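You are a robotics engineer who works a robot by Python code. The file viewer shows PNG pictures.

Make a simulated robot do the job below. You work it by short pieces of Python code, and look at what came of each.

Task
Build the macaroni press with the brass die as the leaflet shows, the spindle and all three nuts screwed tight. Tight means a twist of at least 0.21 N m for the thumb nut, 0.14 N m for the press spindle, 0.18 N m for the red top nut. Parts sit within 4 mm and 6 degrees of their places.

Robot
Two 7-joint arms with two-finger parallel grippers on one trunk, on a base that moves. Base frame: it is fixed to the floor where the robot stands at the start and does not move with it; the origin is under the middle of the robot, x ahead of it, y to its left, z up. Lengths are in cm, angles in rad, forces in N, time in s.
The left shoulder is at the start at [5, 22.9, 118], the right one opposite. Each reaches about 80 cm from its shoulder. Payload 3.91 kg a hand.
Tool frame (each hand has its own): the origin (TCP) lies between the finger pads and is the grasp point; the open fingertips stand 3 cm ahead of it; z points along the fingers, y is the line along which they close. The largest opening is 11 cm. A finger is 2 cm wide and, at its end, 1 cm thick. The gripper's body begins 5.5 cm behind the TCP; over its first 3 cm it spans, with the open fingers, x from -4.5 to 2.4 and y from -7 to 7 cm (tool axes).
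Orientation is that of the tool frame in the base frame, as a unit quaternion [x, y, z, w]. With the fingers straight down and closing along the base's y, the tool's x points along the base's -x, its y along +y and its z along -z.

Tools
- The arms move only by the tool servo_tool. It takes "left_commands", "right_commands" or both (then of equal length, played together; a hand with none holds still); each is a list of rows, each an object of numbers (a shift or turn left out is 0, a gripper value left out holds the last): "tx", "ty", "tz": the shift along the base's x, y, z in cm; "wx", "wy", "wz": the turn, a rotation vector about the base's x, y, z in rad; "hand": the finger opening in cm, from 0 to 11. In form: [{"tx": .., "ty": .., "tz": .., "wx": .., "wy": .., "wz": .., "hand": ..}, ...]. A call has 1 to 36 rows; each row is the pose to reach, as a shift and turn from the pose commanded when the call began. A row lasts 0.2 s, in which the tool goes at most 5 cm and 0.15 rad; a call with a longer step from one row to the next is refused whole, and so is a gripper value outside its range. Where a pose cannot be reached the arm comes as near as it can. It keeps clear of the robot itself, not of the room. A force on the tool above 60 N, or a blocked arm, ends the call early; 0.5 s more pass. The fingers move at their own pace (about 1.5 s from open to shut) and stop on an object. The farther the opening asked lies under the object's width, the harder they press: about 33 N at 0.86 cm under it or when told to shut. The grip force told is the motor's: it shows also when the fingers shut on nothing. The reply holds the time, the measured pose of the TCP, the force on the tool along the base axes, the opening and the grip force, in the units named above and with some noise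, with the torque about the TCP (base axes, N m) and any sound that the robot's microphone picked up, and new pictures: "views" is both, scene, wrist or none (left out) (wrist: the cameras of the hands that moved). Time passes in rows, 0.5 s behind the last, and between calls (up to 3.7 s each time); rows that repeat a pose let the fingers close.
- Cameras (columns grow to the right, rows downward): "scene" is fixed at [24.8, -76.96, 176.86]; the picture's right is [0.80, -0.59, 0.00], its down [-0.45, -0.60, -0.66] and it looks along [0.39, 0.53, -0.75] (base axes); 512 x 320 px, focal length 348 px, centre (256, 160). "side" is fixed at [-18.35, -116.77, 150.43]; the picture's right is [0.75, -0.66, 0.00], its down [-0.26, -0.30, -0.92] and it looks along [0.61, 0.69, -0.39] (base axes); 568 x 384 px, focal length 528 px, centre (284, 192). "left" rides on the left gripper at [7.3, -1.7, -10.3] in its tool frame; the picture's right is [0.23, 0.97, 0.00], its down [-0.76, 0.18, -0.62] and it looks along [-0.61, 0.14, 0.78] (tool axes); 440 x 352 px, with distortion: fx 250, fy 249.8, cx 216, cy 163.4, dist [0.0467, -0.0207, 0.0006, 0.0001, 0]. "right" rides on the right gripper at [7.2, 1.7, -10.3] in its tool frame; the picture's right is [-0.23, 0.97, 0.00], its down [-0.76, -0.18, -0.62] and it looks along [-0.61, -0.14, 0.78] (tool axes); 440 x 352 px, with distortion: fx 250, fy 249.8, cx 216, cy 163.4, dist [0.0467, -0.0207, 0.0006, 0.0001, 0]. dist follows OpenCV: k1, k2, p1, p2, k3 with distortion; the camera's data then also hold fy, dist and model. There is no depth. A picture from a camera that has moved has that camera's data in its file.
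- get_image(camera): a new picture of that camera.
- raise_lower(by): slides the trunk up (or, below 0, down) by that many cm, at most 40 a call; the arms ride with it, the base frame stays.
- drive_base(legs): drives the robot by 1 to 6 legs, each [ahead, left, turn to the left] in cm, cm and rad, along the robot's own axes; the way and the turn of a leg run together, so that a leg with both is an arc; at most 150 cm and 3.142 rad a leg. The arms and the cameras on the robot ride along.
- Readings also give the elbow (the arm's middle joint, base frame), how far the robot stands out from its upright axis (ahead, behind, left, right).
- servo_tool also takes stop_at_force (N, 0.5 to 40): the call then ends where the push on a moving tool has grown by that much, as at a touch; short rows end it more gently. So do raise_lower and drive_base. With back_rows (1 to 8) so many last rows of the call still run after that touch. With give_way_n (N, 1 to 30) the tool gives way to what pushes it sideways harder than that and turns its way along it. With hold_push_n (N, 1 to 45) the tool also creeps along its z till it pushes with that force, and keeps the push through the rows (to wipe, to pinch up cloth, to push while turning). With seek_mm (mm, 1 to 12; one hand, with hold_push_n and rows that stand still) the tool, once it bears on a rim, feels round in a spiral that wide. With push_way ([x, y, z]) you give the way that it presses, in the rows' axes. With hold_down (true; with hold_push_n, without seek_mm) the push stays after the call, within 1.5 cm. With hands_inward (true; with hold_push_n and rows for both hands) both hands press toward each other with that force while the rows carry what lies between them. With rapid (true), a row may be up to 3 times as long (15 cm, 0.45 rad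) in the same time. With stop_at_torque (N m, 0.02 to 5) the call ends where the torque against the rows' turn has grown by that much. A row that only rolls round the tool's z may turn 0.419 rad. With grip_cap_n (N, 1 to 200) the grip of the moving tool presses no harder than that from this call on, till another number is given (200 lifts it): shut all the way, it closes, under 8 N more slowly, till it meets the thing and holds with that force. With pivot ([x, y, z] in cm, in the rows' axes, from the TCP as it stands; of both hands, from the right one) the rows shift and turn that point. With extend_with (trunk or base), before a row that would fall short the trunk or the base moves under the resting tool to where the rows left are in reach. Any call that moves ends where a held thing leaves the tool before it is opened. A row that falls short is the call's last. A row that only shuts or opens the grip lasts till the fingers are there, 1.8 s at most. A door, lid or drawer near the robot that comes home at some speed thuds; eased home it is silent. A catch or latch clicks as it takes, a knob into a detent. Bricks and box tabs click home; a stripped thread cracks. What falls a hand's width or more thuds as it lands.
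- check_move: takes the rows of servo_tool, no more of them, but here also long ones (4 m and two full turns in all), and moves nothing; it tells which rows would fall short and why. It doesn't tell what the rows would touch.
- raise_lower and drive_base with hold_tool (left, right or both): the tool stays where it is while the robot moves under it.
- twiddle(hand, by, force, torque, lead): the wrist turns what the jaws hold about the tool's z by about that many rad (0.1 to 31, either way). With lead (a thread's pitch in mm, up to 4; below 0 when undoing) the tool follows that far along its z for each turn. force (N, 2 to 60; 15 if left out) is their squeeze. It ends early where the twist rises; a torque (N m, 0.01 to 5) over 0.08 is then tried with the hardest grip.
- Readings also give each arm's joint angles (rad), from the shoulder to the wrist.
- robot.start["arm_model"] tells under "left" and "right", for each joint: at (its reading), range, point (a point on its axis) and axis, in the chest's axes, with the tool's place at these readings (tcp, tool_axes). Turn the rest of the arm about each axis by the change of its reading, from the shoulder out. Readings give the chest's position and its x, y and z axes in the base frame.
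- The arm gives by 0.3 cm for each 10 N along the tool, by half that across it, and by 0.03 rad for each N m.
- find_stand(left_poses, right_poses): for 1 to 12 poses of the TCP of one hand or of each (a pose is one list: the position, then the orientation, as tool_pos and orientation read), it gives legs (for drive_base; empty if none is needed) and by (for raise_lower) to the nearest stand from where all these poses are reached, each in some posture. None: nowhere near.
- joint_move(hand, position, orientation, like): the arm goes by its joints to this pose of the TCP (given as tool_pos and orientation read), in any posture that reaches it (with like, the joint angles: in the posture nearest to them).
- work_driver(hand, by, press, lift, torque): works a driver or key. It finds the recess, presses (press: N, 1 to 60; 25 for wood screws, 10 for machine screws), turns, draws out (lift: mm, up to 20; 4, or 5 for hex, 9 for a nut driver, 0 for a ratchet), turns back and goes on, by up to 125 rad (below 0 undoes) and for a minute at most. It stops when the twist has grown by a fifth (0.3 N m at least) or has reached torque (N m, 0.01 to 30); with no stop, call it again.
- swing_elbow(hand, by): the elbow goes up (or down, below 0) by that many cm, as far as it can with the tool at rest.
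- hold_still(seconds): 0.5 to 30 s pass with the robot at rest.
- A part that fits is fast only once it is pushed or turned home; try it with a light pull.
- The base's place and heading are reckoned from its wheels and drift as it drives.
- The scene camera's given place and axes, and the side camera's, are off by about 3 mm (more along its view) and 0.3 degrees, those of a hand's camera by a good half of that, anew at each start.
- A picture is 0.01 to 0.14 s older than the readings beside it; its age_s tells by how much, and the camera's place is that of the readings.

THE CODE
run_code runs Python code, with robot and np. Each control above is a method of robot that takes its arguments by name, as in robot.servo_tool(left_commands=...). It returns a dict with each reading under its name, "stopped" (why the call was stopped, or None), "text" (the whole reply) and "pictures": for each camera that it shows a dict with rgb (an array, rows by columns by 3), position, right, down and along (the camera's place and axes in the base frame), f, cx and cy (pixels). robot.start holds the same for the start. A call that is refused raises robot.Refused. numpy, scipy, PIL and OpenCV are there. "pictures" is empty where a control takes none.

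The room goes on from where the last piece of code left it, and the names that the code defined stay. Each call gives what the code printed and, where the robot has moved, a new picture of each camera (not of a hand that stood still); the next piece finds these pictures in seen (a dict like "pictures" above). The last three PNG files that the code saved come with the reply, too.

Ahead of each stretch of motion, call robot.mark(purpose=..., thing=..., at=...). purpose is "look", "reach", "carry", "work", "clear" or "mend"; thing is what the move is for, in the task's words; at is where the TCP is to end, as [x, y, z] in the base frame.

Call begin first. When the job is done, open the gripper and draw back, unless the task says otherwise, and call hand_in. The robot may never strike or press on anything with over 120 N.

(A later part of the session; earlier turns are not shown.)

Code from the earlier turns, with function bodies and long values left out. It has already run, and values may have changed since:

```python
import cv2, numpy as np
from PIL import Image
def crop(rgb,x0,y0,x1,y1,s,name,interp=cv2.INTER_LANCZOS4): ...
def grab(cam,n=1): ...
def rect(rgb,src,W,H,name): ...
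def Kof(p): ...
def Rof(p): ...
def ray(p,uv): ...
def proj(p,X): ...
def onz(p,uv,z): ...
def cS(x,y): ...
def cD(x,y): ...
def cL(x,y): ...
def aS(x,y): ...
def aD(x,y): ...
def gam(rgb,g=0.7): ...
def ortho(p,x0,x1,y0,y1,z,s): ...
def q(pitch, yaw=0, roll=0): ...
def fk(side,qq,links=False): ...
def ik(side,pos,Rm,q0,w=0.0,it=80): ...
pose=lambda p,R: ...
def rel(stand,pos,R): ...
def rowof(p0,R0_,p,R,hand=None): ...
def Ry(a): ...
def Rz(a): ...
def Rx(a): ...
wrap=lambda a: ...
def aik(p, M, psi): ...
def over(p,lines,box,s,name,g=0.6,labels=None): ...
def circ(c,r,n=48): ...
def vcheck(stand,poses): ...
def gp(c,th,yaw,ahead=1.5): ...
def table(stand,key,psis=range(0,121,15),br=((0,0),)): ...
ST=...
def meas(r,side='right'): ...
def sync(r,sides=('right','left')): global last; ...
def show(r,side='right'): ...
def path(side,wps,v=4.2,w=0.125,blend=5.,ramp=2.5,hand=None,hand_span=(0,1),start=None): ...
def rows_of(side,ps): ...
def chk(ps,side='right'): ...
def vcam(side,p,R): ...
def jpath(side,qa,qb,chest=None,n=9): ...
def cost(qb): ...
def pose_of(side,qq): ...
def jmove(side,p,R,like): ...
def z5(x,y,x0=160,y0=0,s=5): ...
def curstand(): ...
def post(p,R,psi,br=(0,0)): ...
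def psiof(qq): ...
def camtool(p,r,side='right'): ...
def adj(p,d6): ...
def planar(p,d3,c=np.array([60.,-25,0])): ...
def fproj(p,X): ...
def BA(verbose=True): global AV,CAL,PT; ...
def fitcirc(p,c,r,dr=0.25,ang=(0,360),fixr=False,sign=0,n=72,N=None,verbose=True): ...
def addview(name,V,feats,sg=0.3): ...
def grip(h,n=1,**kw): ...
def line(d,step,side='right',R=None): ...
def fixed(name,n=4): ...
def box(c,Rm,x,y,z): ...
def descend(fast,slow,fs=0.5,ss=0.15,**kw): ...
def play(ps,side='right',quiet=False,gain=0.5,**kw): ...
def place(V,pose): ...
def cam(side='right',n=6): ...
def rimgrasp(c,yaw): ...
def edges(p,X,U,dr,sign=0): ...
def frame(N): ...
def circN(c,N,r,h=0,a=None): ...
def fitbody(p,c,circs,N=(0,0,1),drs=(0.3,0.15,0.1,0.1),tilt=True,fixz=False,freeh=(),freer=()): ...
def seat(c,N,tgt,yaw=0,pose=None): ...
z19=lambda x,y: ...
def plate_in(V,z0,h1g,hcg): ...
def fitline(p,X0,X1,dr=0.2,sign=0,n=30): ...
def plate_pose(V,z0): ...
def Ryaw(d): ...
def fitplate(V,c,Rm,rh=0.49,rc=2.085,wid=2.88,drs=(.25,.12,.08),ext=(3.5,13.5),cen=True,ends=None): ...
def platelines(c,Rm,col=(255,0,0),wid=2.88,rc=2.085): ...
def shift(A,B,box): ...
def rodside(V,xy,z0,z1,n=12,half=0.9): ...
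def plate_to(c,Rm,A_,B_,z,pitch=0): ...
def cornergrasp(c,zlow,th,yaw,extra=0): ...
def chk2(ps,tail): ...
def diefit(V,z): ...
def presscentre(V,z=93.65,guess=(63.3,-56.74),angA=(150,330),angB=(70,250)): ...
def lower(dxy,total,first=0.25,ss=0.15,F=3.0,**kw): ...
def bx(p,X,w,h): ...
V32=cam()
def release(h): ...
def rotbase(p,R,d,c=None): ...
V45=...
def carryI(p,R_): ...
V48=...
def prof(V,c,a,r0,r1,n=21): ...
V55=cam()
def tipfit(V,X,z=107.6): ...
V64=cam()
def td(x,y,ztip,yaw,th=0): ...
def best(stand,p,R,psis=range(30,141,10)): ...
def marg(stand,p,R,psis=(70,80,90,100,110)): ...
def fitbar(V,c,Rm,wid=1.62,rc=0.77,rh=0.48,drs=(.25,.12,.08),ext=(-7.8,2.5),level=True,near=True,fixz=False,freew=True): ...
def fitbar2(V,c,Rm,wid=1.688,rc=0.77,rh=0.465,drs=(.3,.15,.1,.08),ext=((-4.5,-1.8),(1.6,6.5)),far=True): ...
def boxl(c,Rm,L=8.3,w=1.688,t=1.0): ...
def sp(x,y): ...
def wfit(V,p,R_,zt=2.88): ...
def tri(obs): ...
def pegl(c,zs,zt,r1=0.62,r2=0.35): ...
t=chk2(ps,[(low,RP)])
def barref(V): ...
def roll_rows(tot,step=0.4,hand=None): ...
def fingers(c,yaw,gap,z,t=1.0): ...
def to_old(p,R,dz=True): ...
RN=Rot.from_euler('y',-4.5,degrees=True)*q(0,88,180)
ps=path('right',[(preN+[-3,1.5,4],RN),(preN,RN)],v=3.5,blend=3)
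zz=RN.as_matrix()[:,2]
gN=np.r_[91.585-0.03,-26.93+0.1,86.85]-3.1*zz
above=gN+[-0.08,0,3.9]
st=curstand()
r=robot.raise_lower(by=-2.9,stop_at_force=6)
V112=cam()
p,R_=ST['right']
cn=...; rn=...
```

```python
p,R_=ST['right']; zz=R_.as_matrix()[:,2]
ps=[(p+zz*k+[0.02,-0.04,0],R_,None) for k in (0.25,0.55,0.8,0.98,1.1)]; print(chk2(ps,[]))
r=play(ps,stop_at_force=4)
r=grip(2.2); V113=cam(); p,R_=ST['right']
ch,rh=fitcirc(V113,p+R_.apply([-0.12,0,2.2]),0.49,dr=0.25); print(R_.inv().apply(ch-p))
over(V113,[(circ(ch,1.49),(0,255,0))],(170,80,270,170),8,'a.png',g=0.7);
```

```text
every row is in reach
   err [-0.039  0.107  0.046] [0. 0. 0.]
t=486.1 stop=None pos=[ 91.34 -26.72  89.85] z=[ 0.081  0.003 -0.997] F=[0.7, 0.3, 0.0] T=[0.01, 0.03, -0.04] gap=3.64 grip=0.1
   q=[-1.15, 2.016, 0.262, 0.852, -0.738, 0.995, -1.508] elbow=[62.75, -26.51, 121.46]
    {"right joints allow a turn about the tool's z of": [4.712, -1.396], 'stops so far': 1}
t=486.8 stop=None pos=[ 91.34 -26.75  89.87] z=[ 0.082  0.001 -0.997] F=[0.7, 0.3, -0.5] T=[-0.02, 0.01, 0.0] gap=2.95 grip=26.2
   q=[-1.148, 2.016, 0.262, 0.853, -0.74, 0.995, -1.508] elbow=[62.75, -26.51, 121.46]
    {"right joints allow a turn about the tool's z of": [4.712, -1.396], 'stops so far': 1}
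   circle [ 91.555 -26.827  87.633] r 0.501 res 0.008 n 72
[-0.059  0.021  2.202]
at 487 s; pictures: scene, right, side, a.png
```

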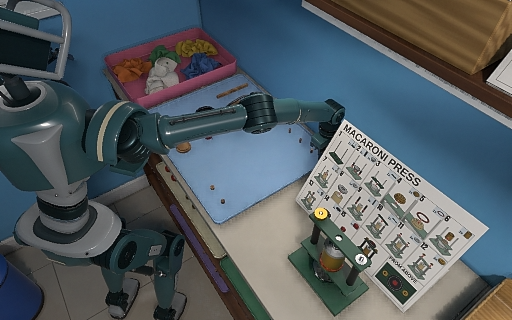

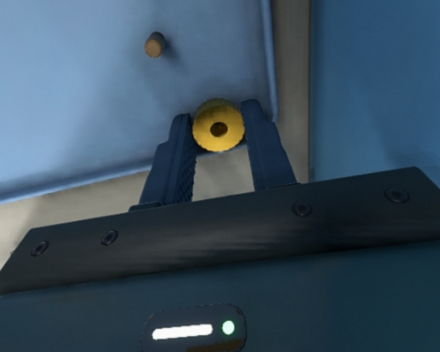

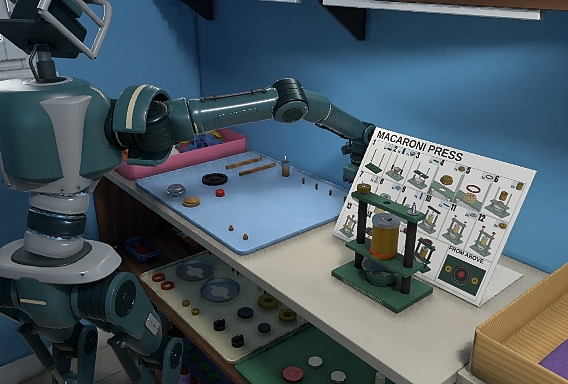

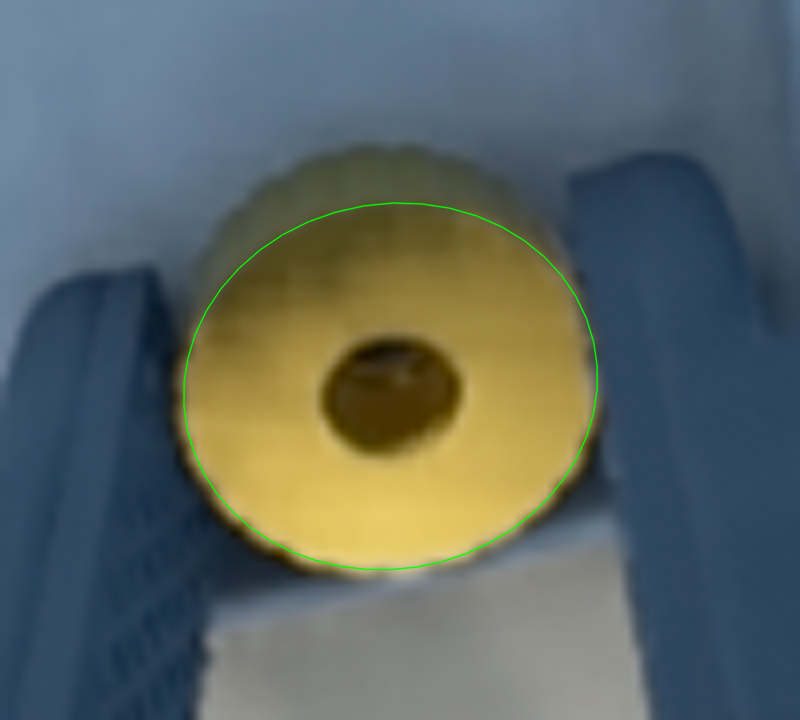

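```python
cT=np.array([-0.08,0.02,2.2]); bT=cT+[0,0,1.15]
B_=np.array([62.85,-63.5]); RP=q(0,58,180); hP=Ryaw(58).apply([1,0,0])
hov=np.r_[B_,107.5+0.6]-RP.apply(bT); look=hov+4.8*hP+[0,0,0.8]
robot.mark(purpose='carry',thing='second thumb nut onto the far rod',at=[float(a) for a in hov-[0,0,1.6]])
r=robot.raise_lower(by=5); sync(r); show(r); p,R_=ST['right']
ps=path('right',[(np.array([82,-25,104.]),q(0,80,180)),(np.array([68,-36,113.]),q(0,68,180)),(look,RP)],v=3.0,w=0.08,blend=[6,9],ramp=3)
t=chk2(ps,[(hov,RP),(hov-[0,0,2.3],RP)]); print(len(ps),t); assert 'every' in t
r=play(ps); V114=cam(); p,R_=ST['right']; c=p+R_.apply(cT)
cB,_=tipfit(V114,B_,107.5); print(cB)
over(V114,[(circ(c,1.49),(255,0,0)),(circ(cB,.3),(0,255,0)),(circ(np.r_[B_,105.9],1.19),(0,255,0))],(170,80,270,200),8,'a.png',g=0.7);
```

```text
t=488.0 stop=None pos=[ 91.38 -26.92  94.79] z=[ 0.082  0.001 -0.997] F=[-0.6, 1.0, -1.3] T=[0.03, 0.0, 0.02] gap=2.95 grip=26.0
   q=[-1.155, 2.018, 0.26, 0.852, -0.733, 0.99, -1.51] elbow=[62.88, -26.34, 127.06]
    {'stops so far': 1}
22 every row is in reach
   err [-0.099 -0.079  0.18 ] [-0.     0.004  0.003]
t=492.7 stop=None pos=[ 65.32 -59.43 112.43] z=[-0.004 -0.    -1.   ] F=[0.5, -0.2, -0.9] T=[0.02, -0.02, -0.01] gap=2.95 grip=26.2
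   q=[0.674, 2.183, -1.499, 0.913, -0.75, 1.379, -1.703] elbow=[43.22, -39.36, 135.97]
    {"right joints allow a turn about the tool's z of": [5.236, -1.396], 'stops so far': 1}
[ 62.857 -63.397 107.5  ]
at 493 s; pictures: scene, right, left, side, a.png
```

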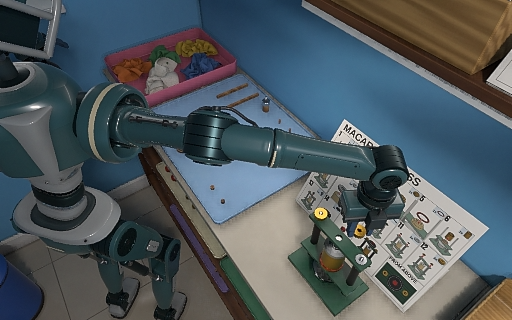

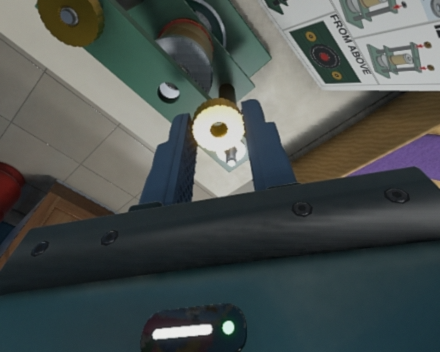

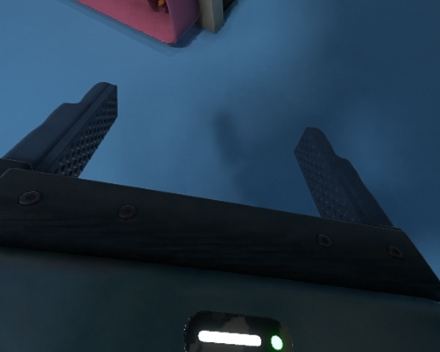

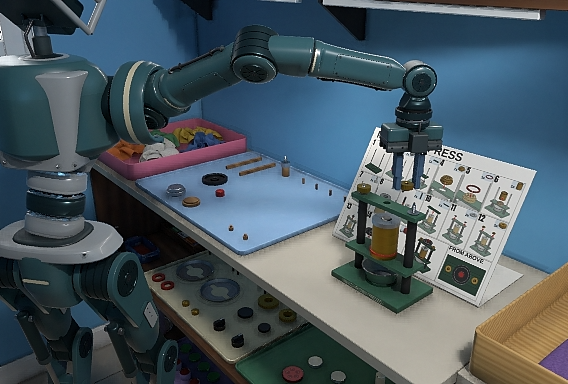

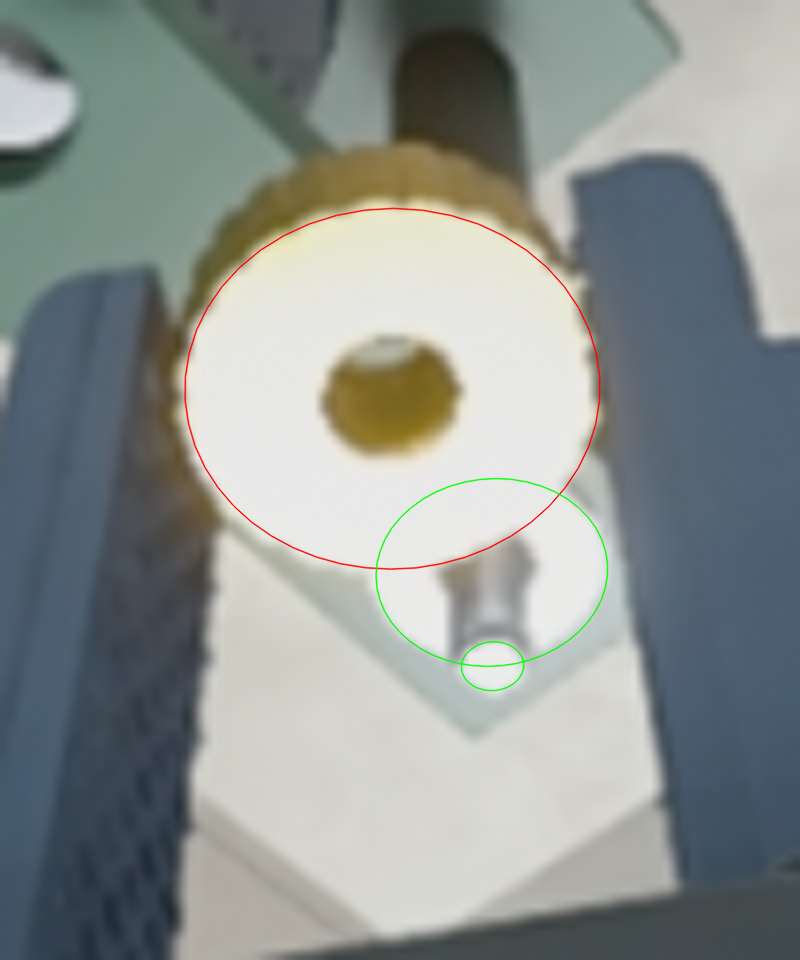

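```python
a0=onz(V114,np.array([68.,16.5]),107.5); print(a0)
for z in (107.4,107.5,107.6):
    a,_=tipfit(V114,a0,z); b,_=tipfit(V114,cB,z); print(z,a,b,np.linalg.norm(a-b))
over(V114,[(circ(a,.3),(0,255,0))],(48,0,98,40),14,'a.png',g=0.7);
RNp=V113['tool'][1]; NT=RNp.inv().apply([0,0,1.]); print(NT)
ch,rh=fitcirc(V114,c,0.5,dr=0.15); print(R_.inv().apply(ch-p))
```

```text
[ 63.447 -50.282 107.5  ]
107.4 [ 63.46  -50.277 107.4  ] [ 62.806 -63.458 107.4  ] 13.197625301899835
107.5 [ 63.507 -50.302 107.5  ] [ 62.857 -63.397 107.5  ] 13.111149146088822
107.6 [ 63.405 -50.243 107.6  ] [ 62.907 -63.335 107.6  ] 13.101983683616178
[ 0.004  0.082 -0.997]
   circle [ 65.349 -59.444 110.14 ] r 0.497 res 0.01 n 72
[-0.054  0.015  2.2  ]
at 493 s; pictures: a.png
```

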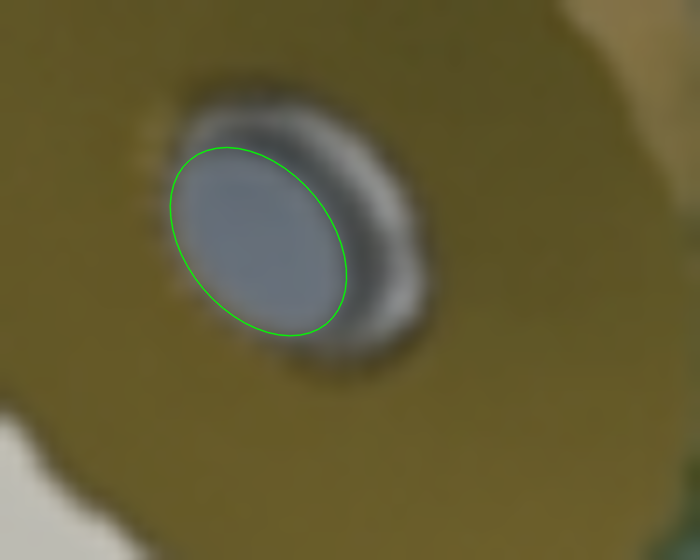

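```python
B_=np.array([62.855,-63.40]); A_=np.array([63.35,-50.22]); CEN=(A_+B_)/2
cT=np.array([-0.06,0.015,2.2]); p,R_=ST['right']
hov,RH=seat(p+R_.apply(cT),R_.apply(NT),np.r_[B_,107.5+0.55+1.15])
ps=path('right',[(hov+0.8*hP+[0,0,0.5],RH),(hov,RH)],v=1.6,blend=1); t=chk2(ps,[(hov-[0,0,2],RH)]); print(t); assert 'every' in t
r=play(ps); V115=cam(); p,R_=ST['right']; c=p+R_.apply(cT); print(c)
def barref2(V,c0,hd):
    d=np.array(c0[:2])-V['position'][:2]; a=np.degrees(np.arctan2(d[1],d[0]))
    c,_=fitcirc(V,np.r_[c0[:2],105.68],0.77,dr=0.16,ang=[(a-70,a+70)],sign=1,fixr=True,verbose=False); return c
h1=barref2(V114,CEN,58); h2=barref2(V115,CEN,58); print(h1,h2,'B now',B_+(h2-h1)[:2])
over(V115,[(circ(h2,0.77),(255,255,0)),(circ(np.r_[B_,105.9],1.19),(0,255,0)),(circ(c,1.49),(255,0,0))],(100,10,270,170),6,'a.png',g=0.8);
S=fixed('side',8); over(S,[],(395,180,435,225),16,'b.png',g=0.7);
```

```text
every row is in reach
   err [ 0.024  0.104 -0.092] [-0.     0.004 -0.007]
t=494.2 stop=None pos=[ 62.74 -63.15 111.3 ] z=[ 0.068 -0.04  -0.997] F=[0.3, 0.1, -0.4] T=[-0.01, 0.0, -0.04] gap=2.95 grip=26.6
   q=[0.801, 2.21, -1.628, 0.876, -0.754, 1.299, -1.792] elbow=[41.41, -40.26, 134.61]
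    {"right joints allow a turn about the tool's z of": [5.411, -1.222], 'stops so far': 1}
[ 62.862 -63.349 109.154]
[ 63.067 -56.749 105.68 ] [ 62.991 -56.825 105.68 ] B now [ 62.779 -63.477]
at 494 s; pictures: scene, right, side, a.png, b.png
```

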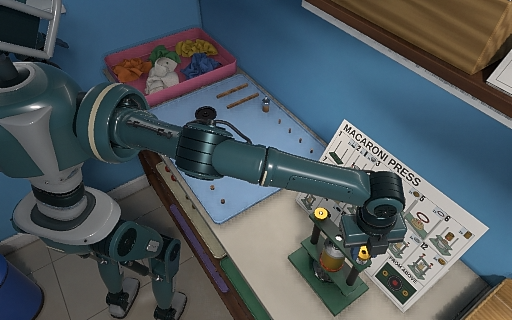

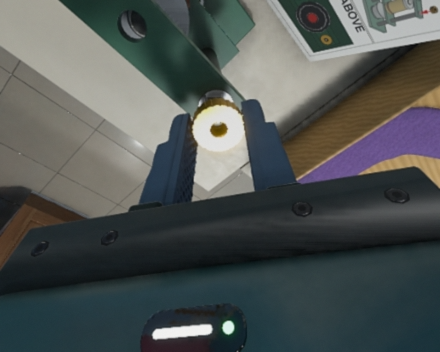

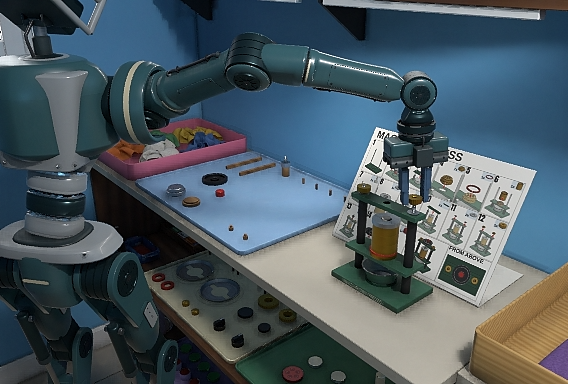

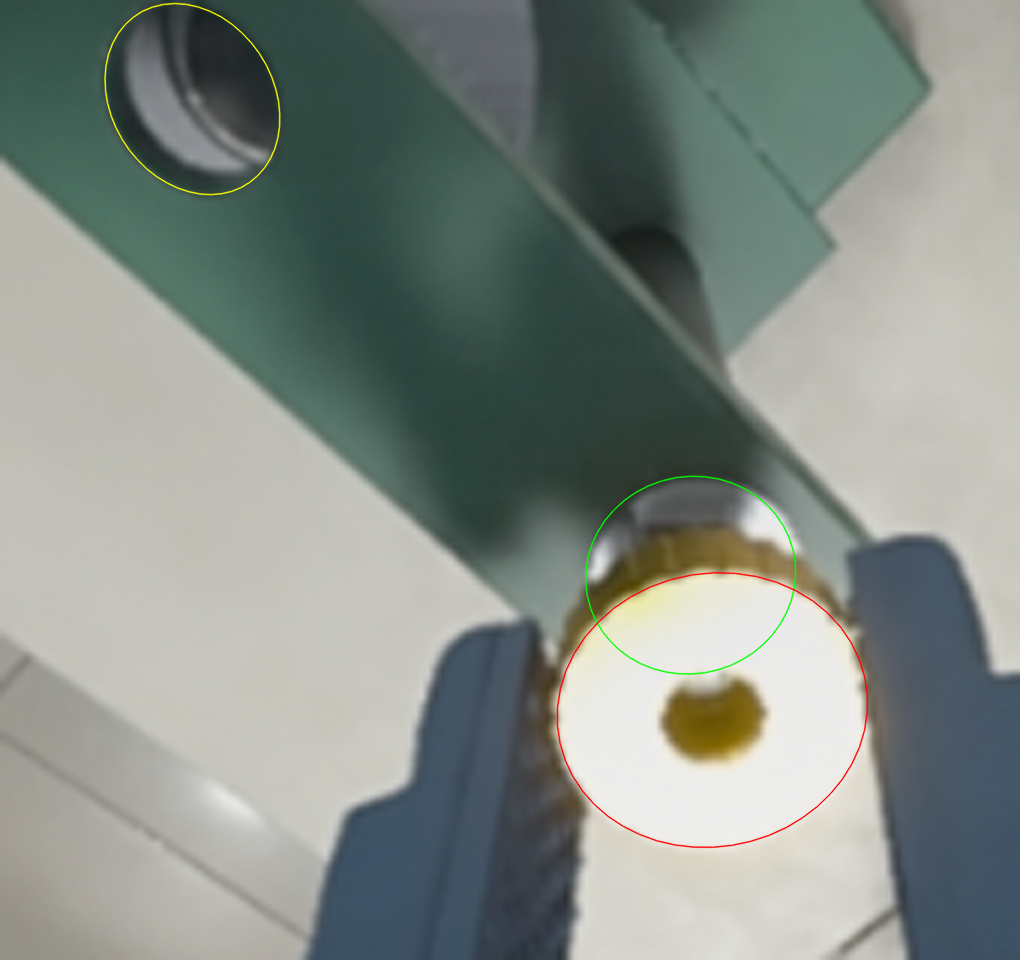

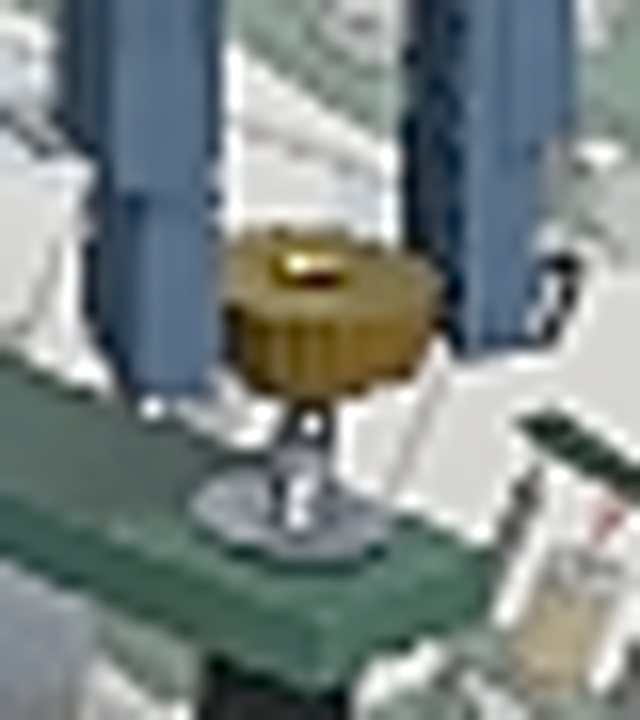

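```python
p,R_=ST['right']
zs=[0.15,0.3,0.45,0.6,0.8,1.0,1.2,1.35,1.5,1.65,1.8,1.95]
r=play([(p+[-0.06,-0.11,-z],R_,None) for z in zs],stop_at_force=4,gain=0)
V116=cam(); p,R_=ST['right']; c=p+R_.apply(cT); print('nut top',c)
over(V116,[],(185,85,255,165),9,'a.png',g=0.9);
```

```text
t=496.7 stop=stopped in row 10 (right hand): the force on the tool changed by as much as was asked; the commanded pose now lies on the row's line, as far along as the tool got pos=[ 62.71 -63.2  110.09] z=[ 0.068 -0.04  -0.997] F=[-0.7, -0.7, -0.1] T=[-0.02, 0.02, 0.0] gap=2.95 grip=25.4
   q=[0.824, 2.196, -1.658, 0.88, -0.757, 1.274, -1.794] elbow=[41.77, -40.48, 134.06]
    {"right joints allow a turn about the tool's z of": [5.411, -1.222], 'stops so far': 1, 'stopped in row 10 (right hand)': "the force on the tool changed by as much as was asked; the commanded pose now lies on the row's line, as far along as the tool got"}
nut top [ 62.84  -63.347 107.898]
at 497 s; pictures: scene, right, side, a.png
```

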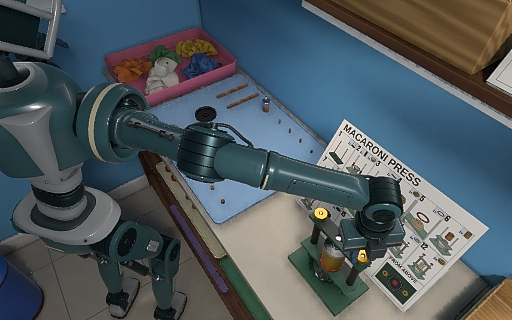

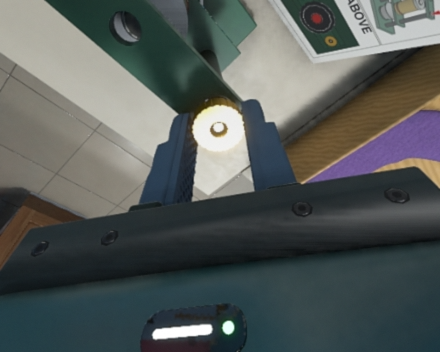

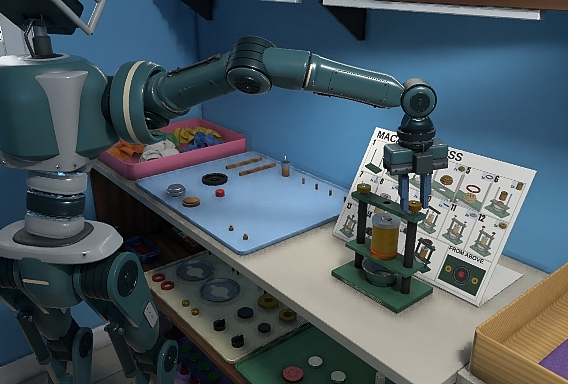

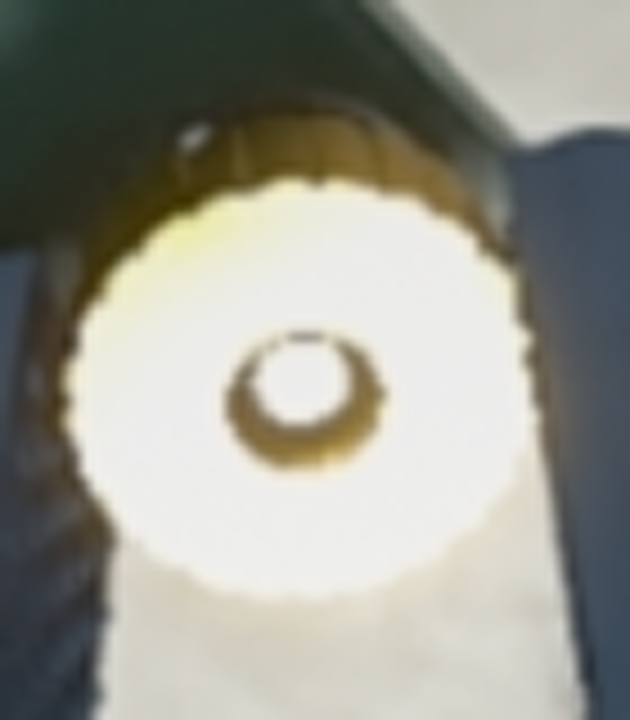

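```python
p,R_=ST['right']; tgt=np.r_[c[:2]+[-0.02,-0.05],109.9]; RP=q(0,58,180)
robot.mark(purpose='work',thing='second thumb nut on the far rod',at=[float(a) for a in tgt-[0,0,0.6]])
ps=[(p,R_,3.9)]+path('right',[(tgt,RP)],w=0.04); print(chk2(ps,[]))
r=play(ps,gain=1); V117=cam(); p,R_=ST['right']
ch,rh=fitcirc(V117,np.r_[c[:2],107.72],0.5,dr=0.2,sign=1); e=ch-p; print(e,R_.inv().apply(e))
over(V117,[(circ(ch,rh),(255,0,0))],(185,85,255,165),9,'a.png',g=0.9);
```

```text
every row is in reach
   err [ 0.05  -0.043 -0.21 ] [-0.     0.     0.003]
t=498.4 stop=None pos=[ 62.87 -63.44 109.69] z=[ 0.  0. -1.] F=[-0.1, 0.2, -0.2] T=[-0.01, 0.01, 0.04] gap=3.93 grip=0.1
   q=[0.815, 2.114, -1.663, 0.74, -0.749, 1.391, -1.838] elbow=[43.65, -40.75, 132.55]
    {"right joints allow a turn about the tool's z of": [5.236, -1.222], 'stops so far': 1}
   circle [ 62.88  -63.424 107.72 ] r 0.493 res 0.008 n 72
[ 0.01   0.016 -1.97 ] [ 0.019 -0.     1.97 ]
at 498 s; pictures: scene, right, side, a.png
```

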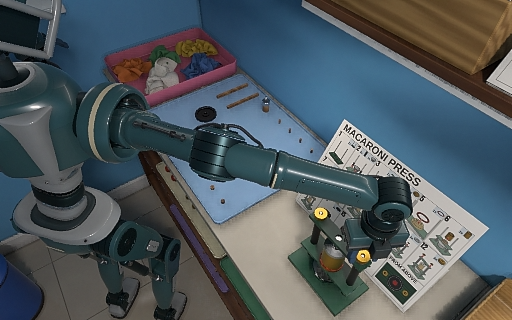

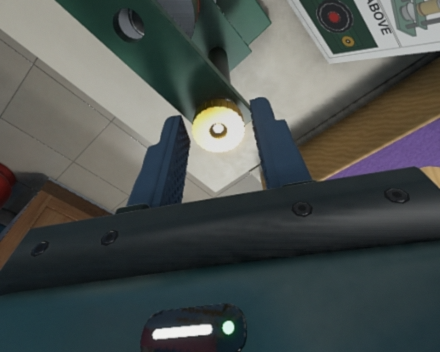

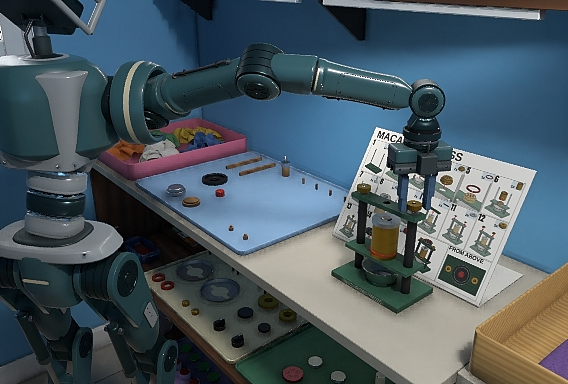

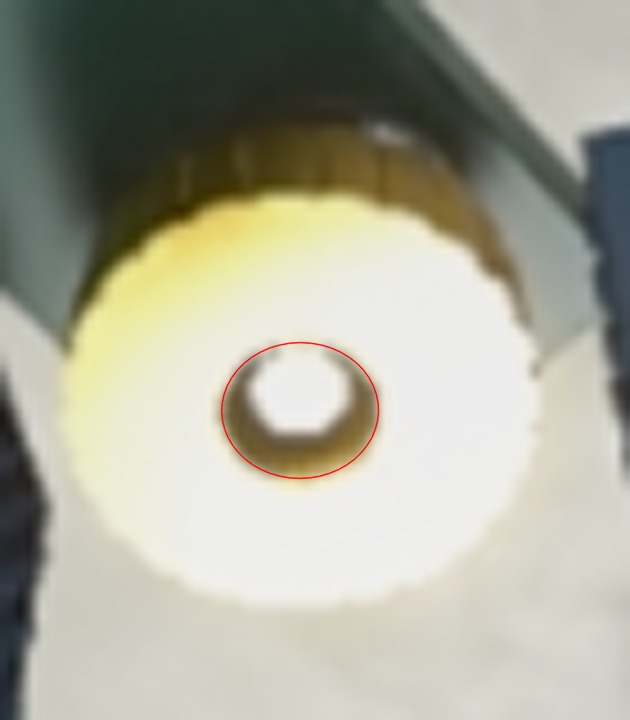

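```python
r=robot.twiddle(hand='right',by=18.8,force=15,torque=0.31,lead=1.2); sync(r,('right',)); show(r)
V118=cam(); p,R_=ST['right']; hd=np.degrees(np.arctan2(R_.as_matrix()[1,0],R_.as_matrix()[0,0])); print(hd)
over(V118,[(circ(p+R_.apply([0,0,2.0]),1.49),(255,0,0))],(185,85,255,165),9,'a.png',g=0.8);
S=fixed('side',8); over(S,[],(395,185,435,225),16,'b.png',g=0.7);
```

```text
t=559.2 stop=None pos=[ 62.72 -63.37 109.46] z=[ 0.008  0.009 -1.   ] F=[0.2, -0.1, 0.6] T=[0.0, -0.01, 0.0] gap=4.5 grip=0.1
   q=[0.429, 2.07, -1.868, 0.735, -0.157, 1.299, 1.066] elbow=[47.26, -38.27, 134.72]
    {'stops so far': 1, 'fingers rolled': 18.797, 'strokes': 7}
-119.74188996540842
at 559 s; pictures: scene, right, side, a.png, b.png
```

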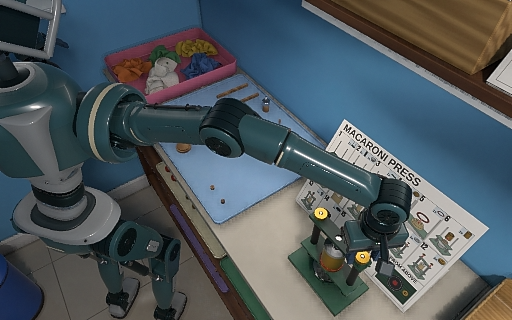

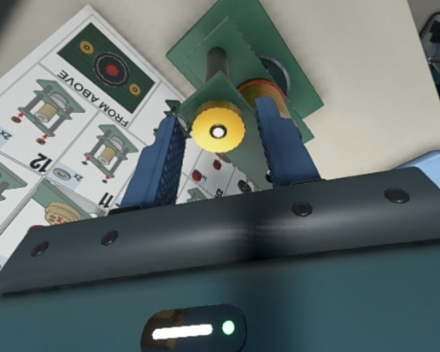

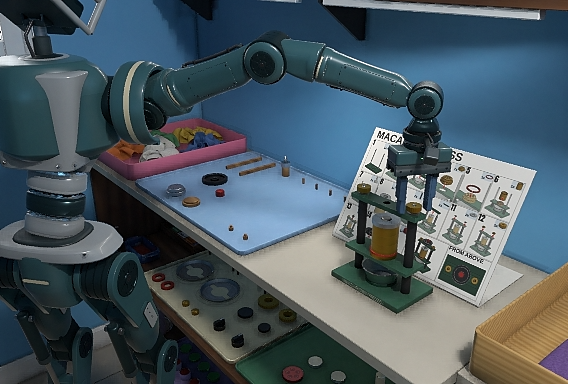

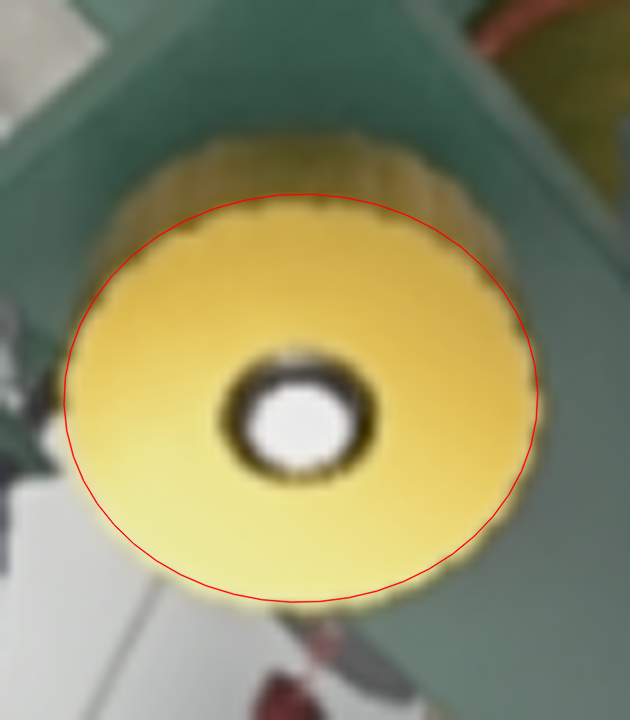

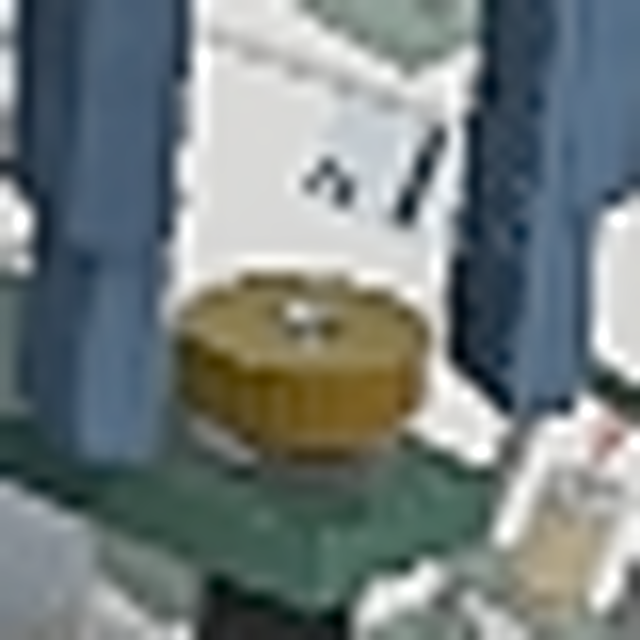

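```python
r=robot.twiddle(hand='right',by=18.8,force=15,torque=0.31,lead=1.2); sync(r,('right',)); show(r)
V119=cam(); p,R_=ST['right']; hd=np.degrees(np.arctan2(R_.as_matrix()[1,0],R_.as_matrix()[0,0])); print(hd,psiof(np.array(r['right_joint angles'])))
over(V119,[(circ(p+R_.apply([0,0,2.0]),1.49),(255,0,0))],(185,85,255,165),9,'a.png',g=0.8);
S=fixed('side',8); over(S,[],(345,175,435,225),13,'b.png',g=0.7);
```

```text
t=608.2 stop=the twist at the wrist rose to the torque asked for pos=[ 62.81 -63.16 109.31] z=[ 0.008  0.012 -1.   ] F=[0.5, 0.1, 0.3] T=[-0.02, 0.01, -0.01] gap=4.53 grip=0.0
   q=[0.471, 2.075, -1.845, 0.74, -0.227, 1.302, 0.794] elbow=[47.21, -38.54, 134.41]
    {'stops so far': 1, 'fingers rolled': 9.041, 'strokes': 6}
-102.49927677044305 166.92564991862747
at 608 s; pictures: scene, right, side, a.png, b.png
```

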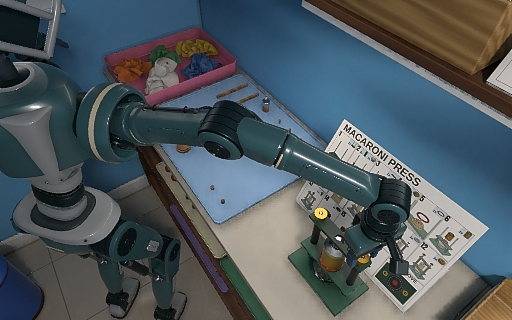

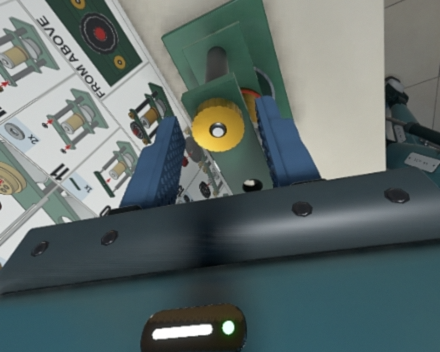

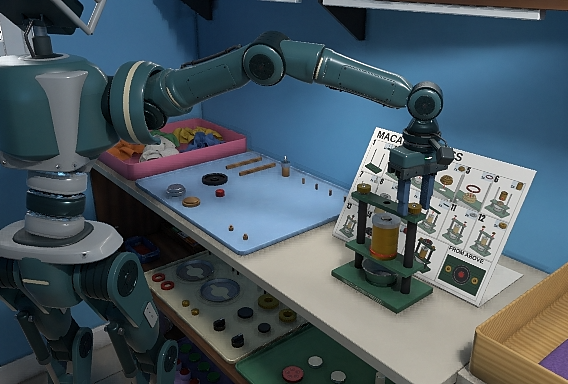

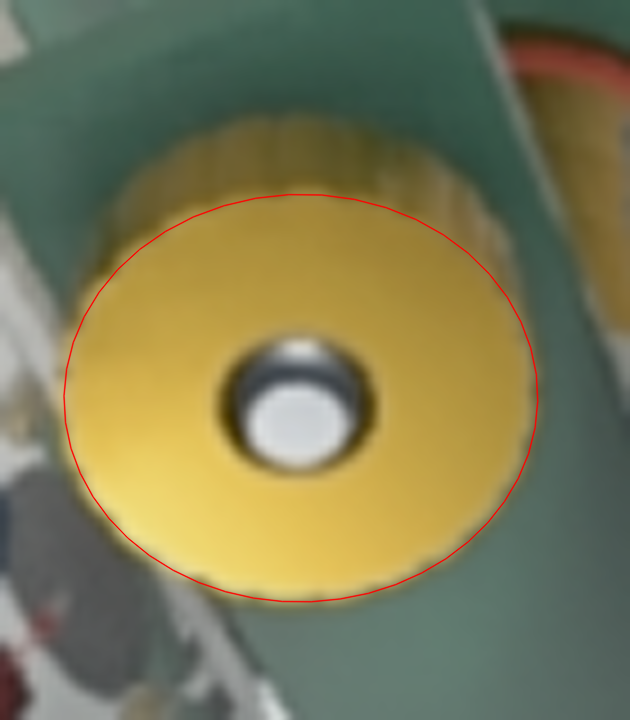

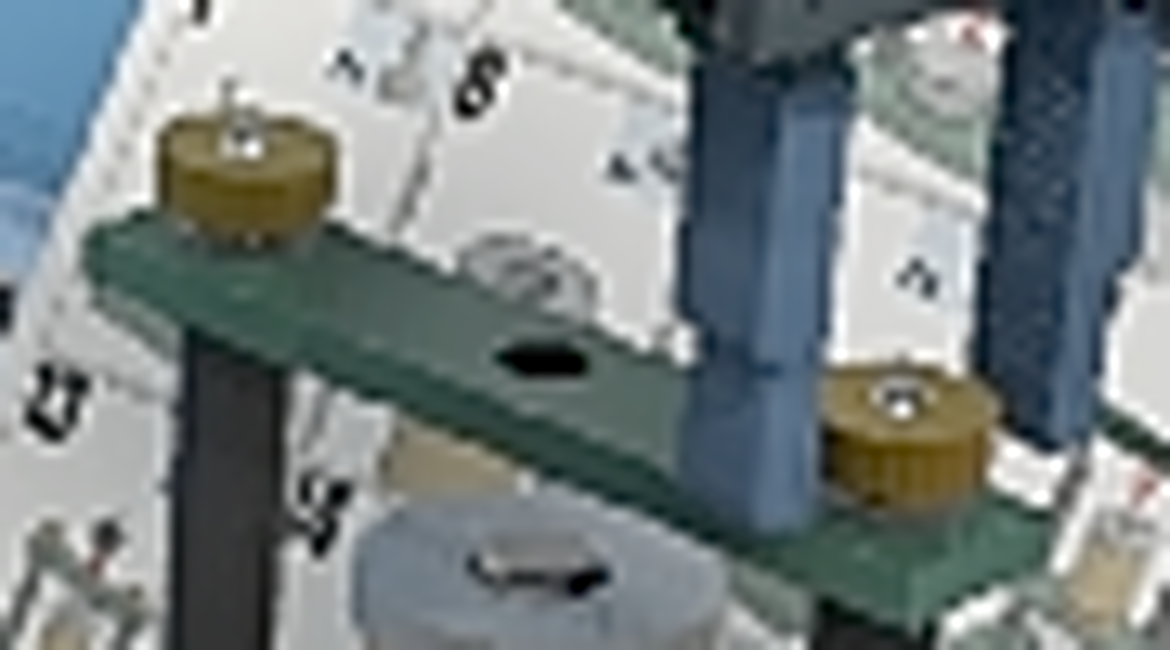

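```python
a=over(V64,[],(0,75,80,140),12,'a.png',g=0.7)
S=fixed('side',12); Sc=fixed('scene',12)
b=over(S,[],(272,148,300,184),22,None,g=0.7); c_=over(Sc,[],(252,86,280,122),22,None,g=0.7); Image.fromarray(np.hstack([b,c_])).save('b.png')
Image.fromarray(np.hstack([over(V48,[],(25,40,175,135),5,None,g=1.2),over(V55,[],(20,20,170,115),5,None,g=1.2)])).save('c.png')
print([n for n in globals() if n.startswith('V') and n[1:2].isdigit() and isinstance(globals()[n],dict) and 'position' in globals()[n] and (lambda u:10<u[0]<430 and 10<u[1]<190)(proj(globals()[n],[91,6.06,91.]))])
```

```text
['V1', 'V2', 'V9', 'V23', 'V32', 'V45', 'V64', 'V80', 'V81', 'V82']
at 608 s; pictures: a.png, b.png, c.png
```

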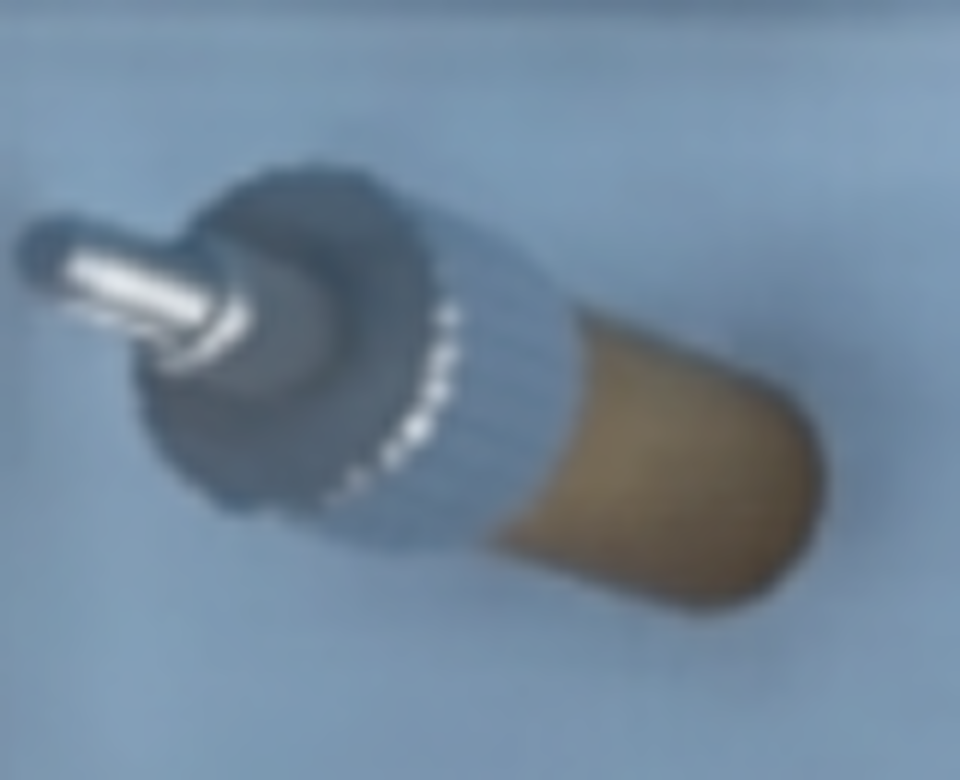

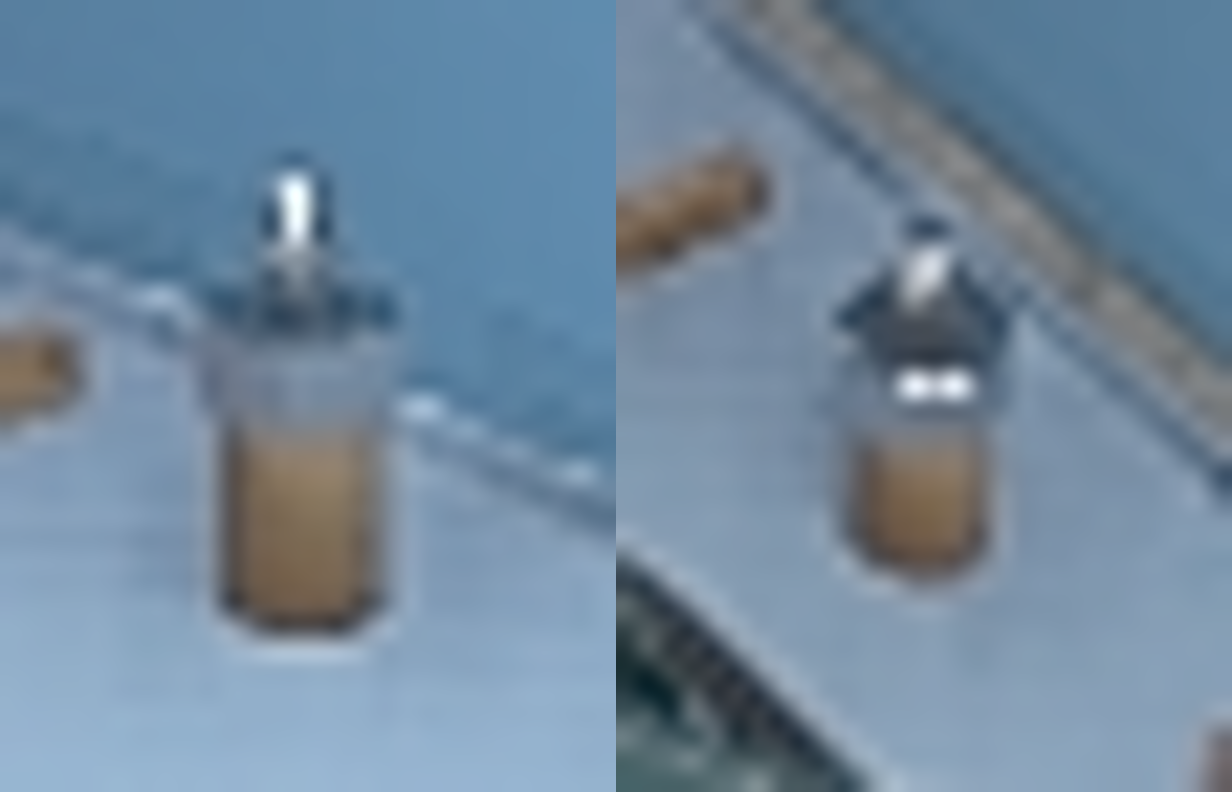

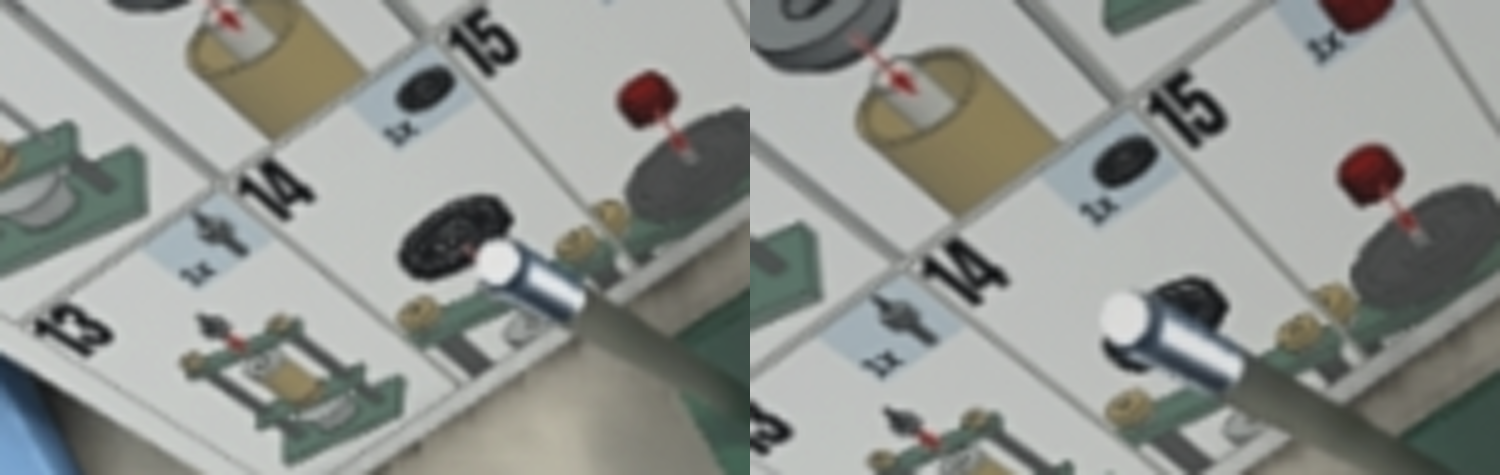

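```python
SP=np.array([91.0,6.06])
def spl(c,zs=(86.4,89.3,90.6,91.4,92.95)): return [(circ(np.r_[c,z],r_),col) for z,r_,col in zip(zs,(1.1,1.4,1.4,0.6,0.3),((255,0,0),(0,255,0),(0,0,255),(255,255,0),(255,0,255)))]
ims=[]
for V in (V64,V45,V32):
    u=proj(V,np.r_[SP,89.7]).astype(int); x0,y0=max(0,u[0]-40),max(0,u[1]-35); ims.append(over(V,spl(SP),(x0,y0,x0+80,y0+70),7,None,g=0.7))
Image.fromarray(np.hstack(ims)).save('a.png')
over(S,spl(SP),(272,148,300,184),22,'b.png',g=0.7)
p,R_=ST['right']
def rows_long(ps,p,R_,sgn=1):
    rows=[]
    for a,b,*_ in ps:
        rv=(b*R_.inv()).as_rotvec()
        if sgn*rv[2]<-0.5: rv=rv*(1-2*np.pi/np.linalg.norm(rv))
        rows.append({k:float(v) for k,v in dict(tx=a[0]-p[0],ty=a[1]-p[1],tz=a[2]-p[2],wx=rv[0],wy=rv[1],wz=rv[2]).items()})
    return rows
RS=q(0,72,180); gS=np.r_[SP+[-0.1,-0.2],89.45+3.1]; preS=gS+[-0.5,0,4.5]
for mid in ([68,-30,112],[60,-30,111],[56,-25,108],[62,-38,112]):
    ps=path('right',[(p+[0,0,3.3],q(0,hd+12,180)),(np.array(mid,float),q(0,-15,180)),(preS+[-4,-2,3.5],q(0,62,180)),(preS,RS)],w=0.135,blend=[1.5,10,4])
    print(mid,len(ps),robot.check_move(right_commands=rows_long(ps[:33]+[(gS,RS),(gS+[0,0,4.5],RS)],p,R_))['text'][:170])
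```

```text
[68, -30, 112] 26 every row is in reach
[60, -30, 111] 26 every row is in reach
[56, -25, 108] 26 every row is in reach
[62, -38, 112] 27 every row is in reach
at 608 s; pictures: scene, side, a.png, b.png
```

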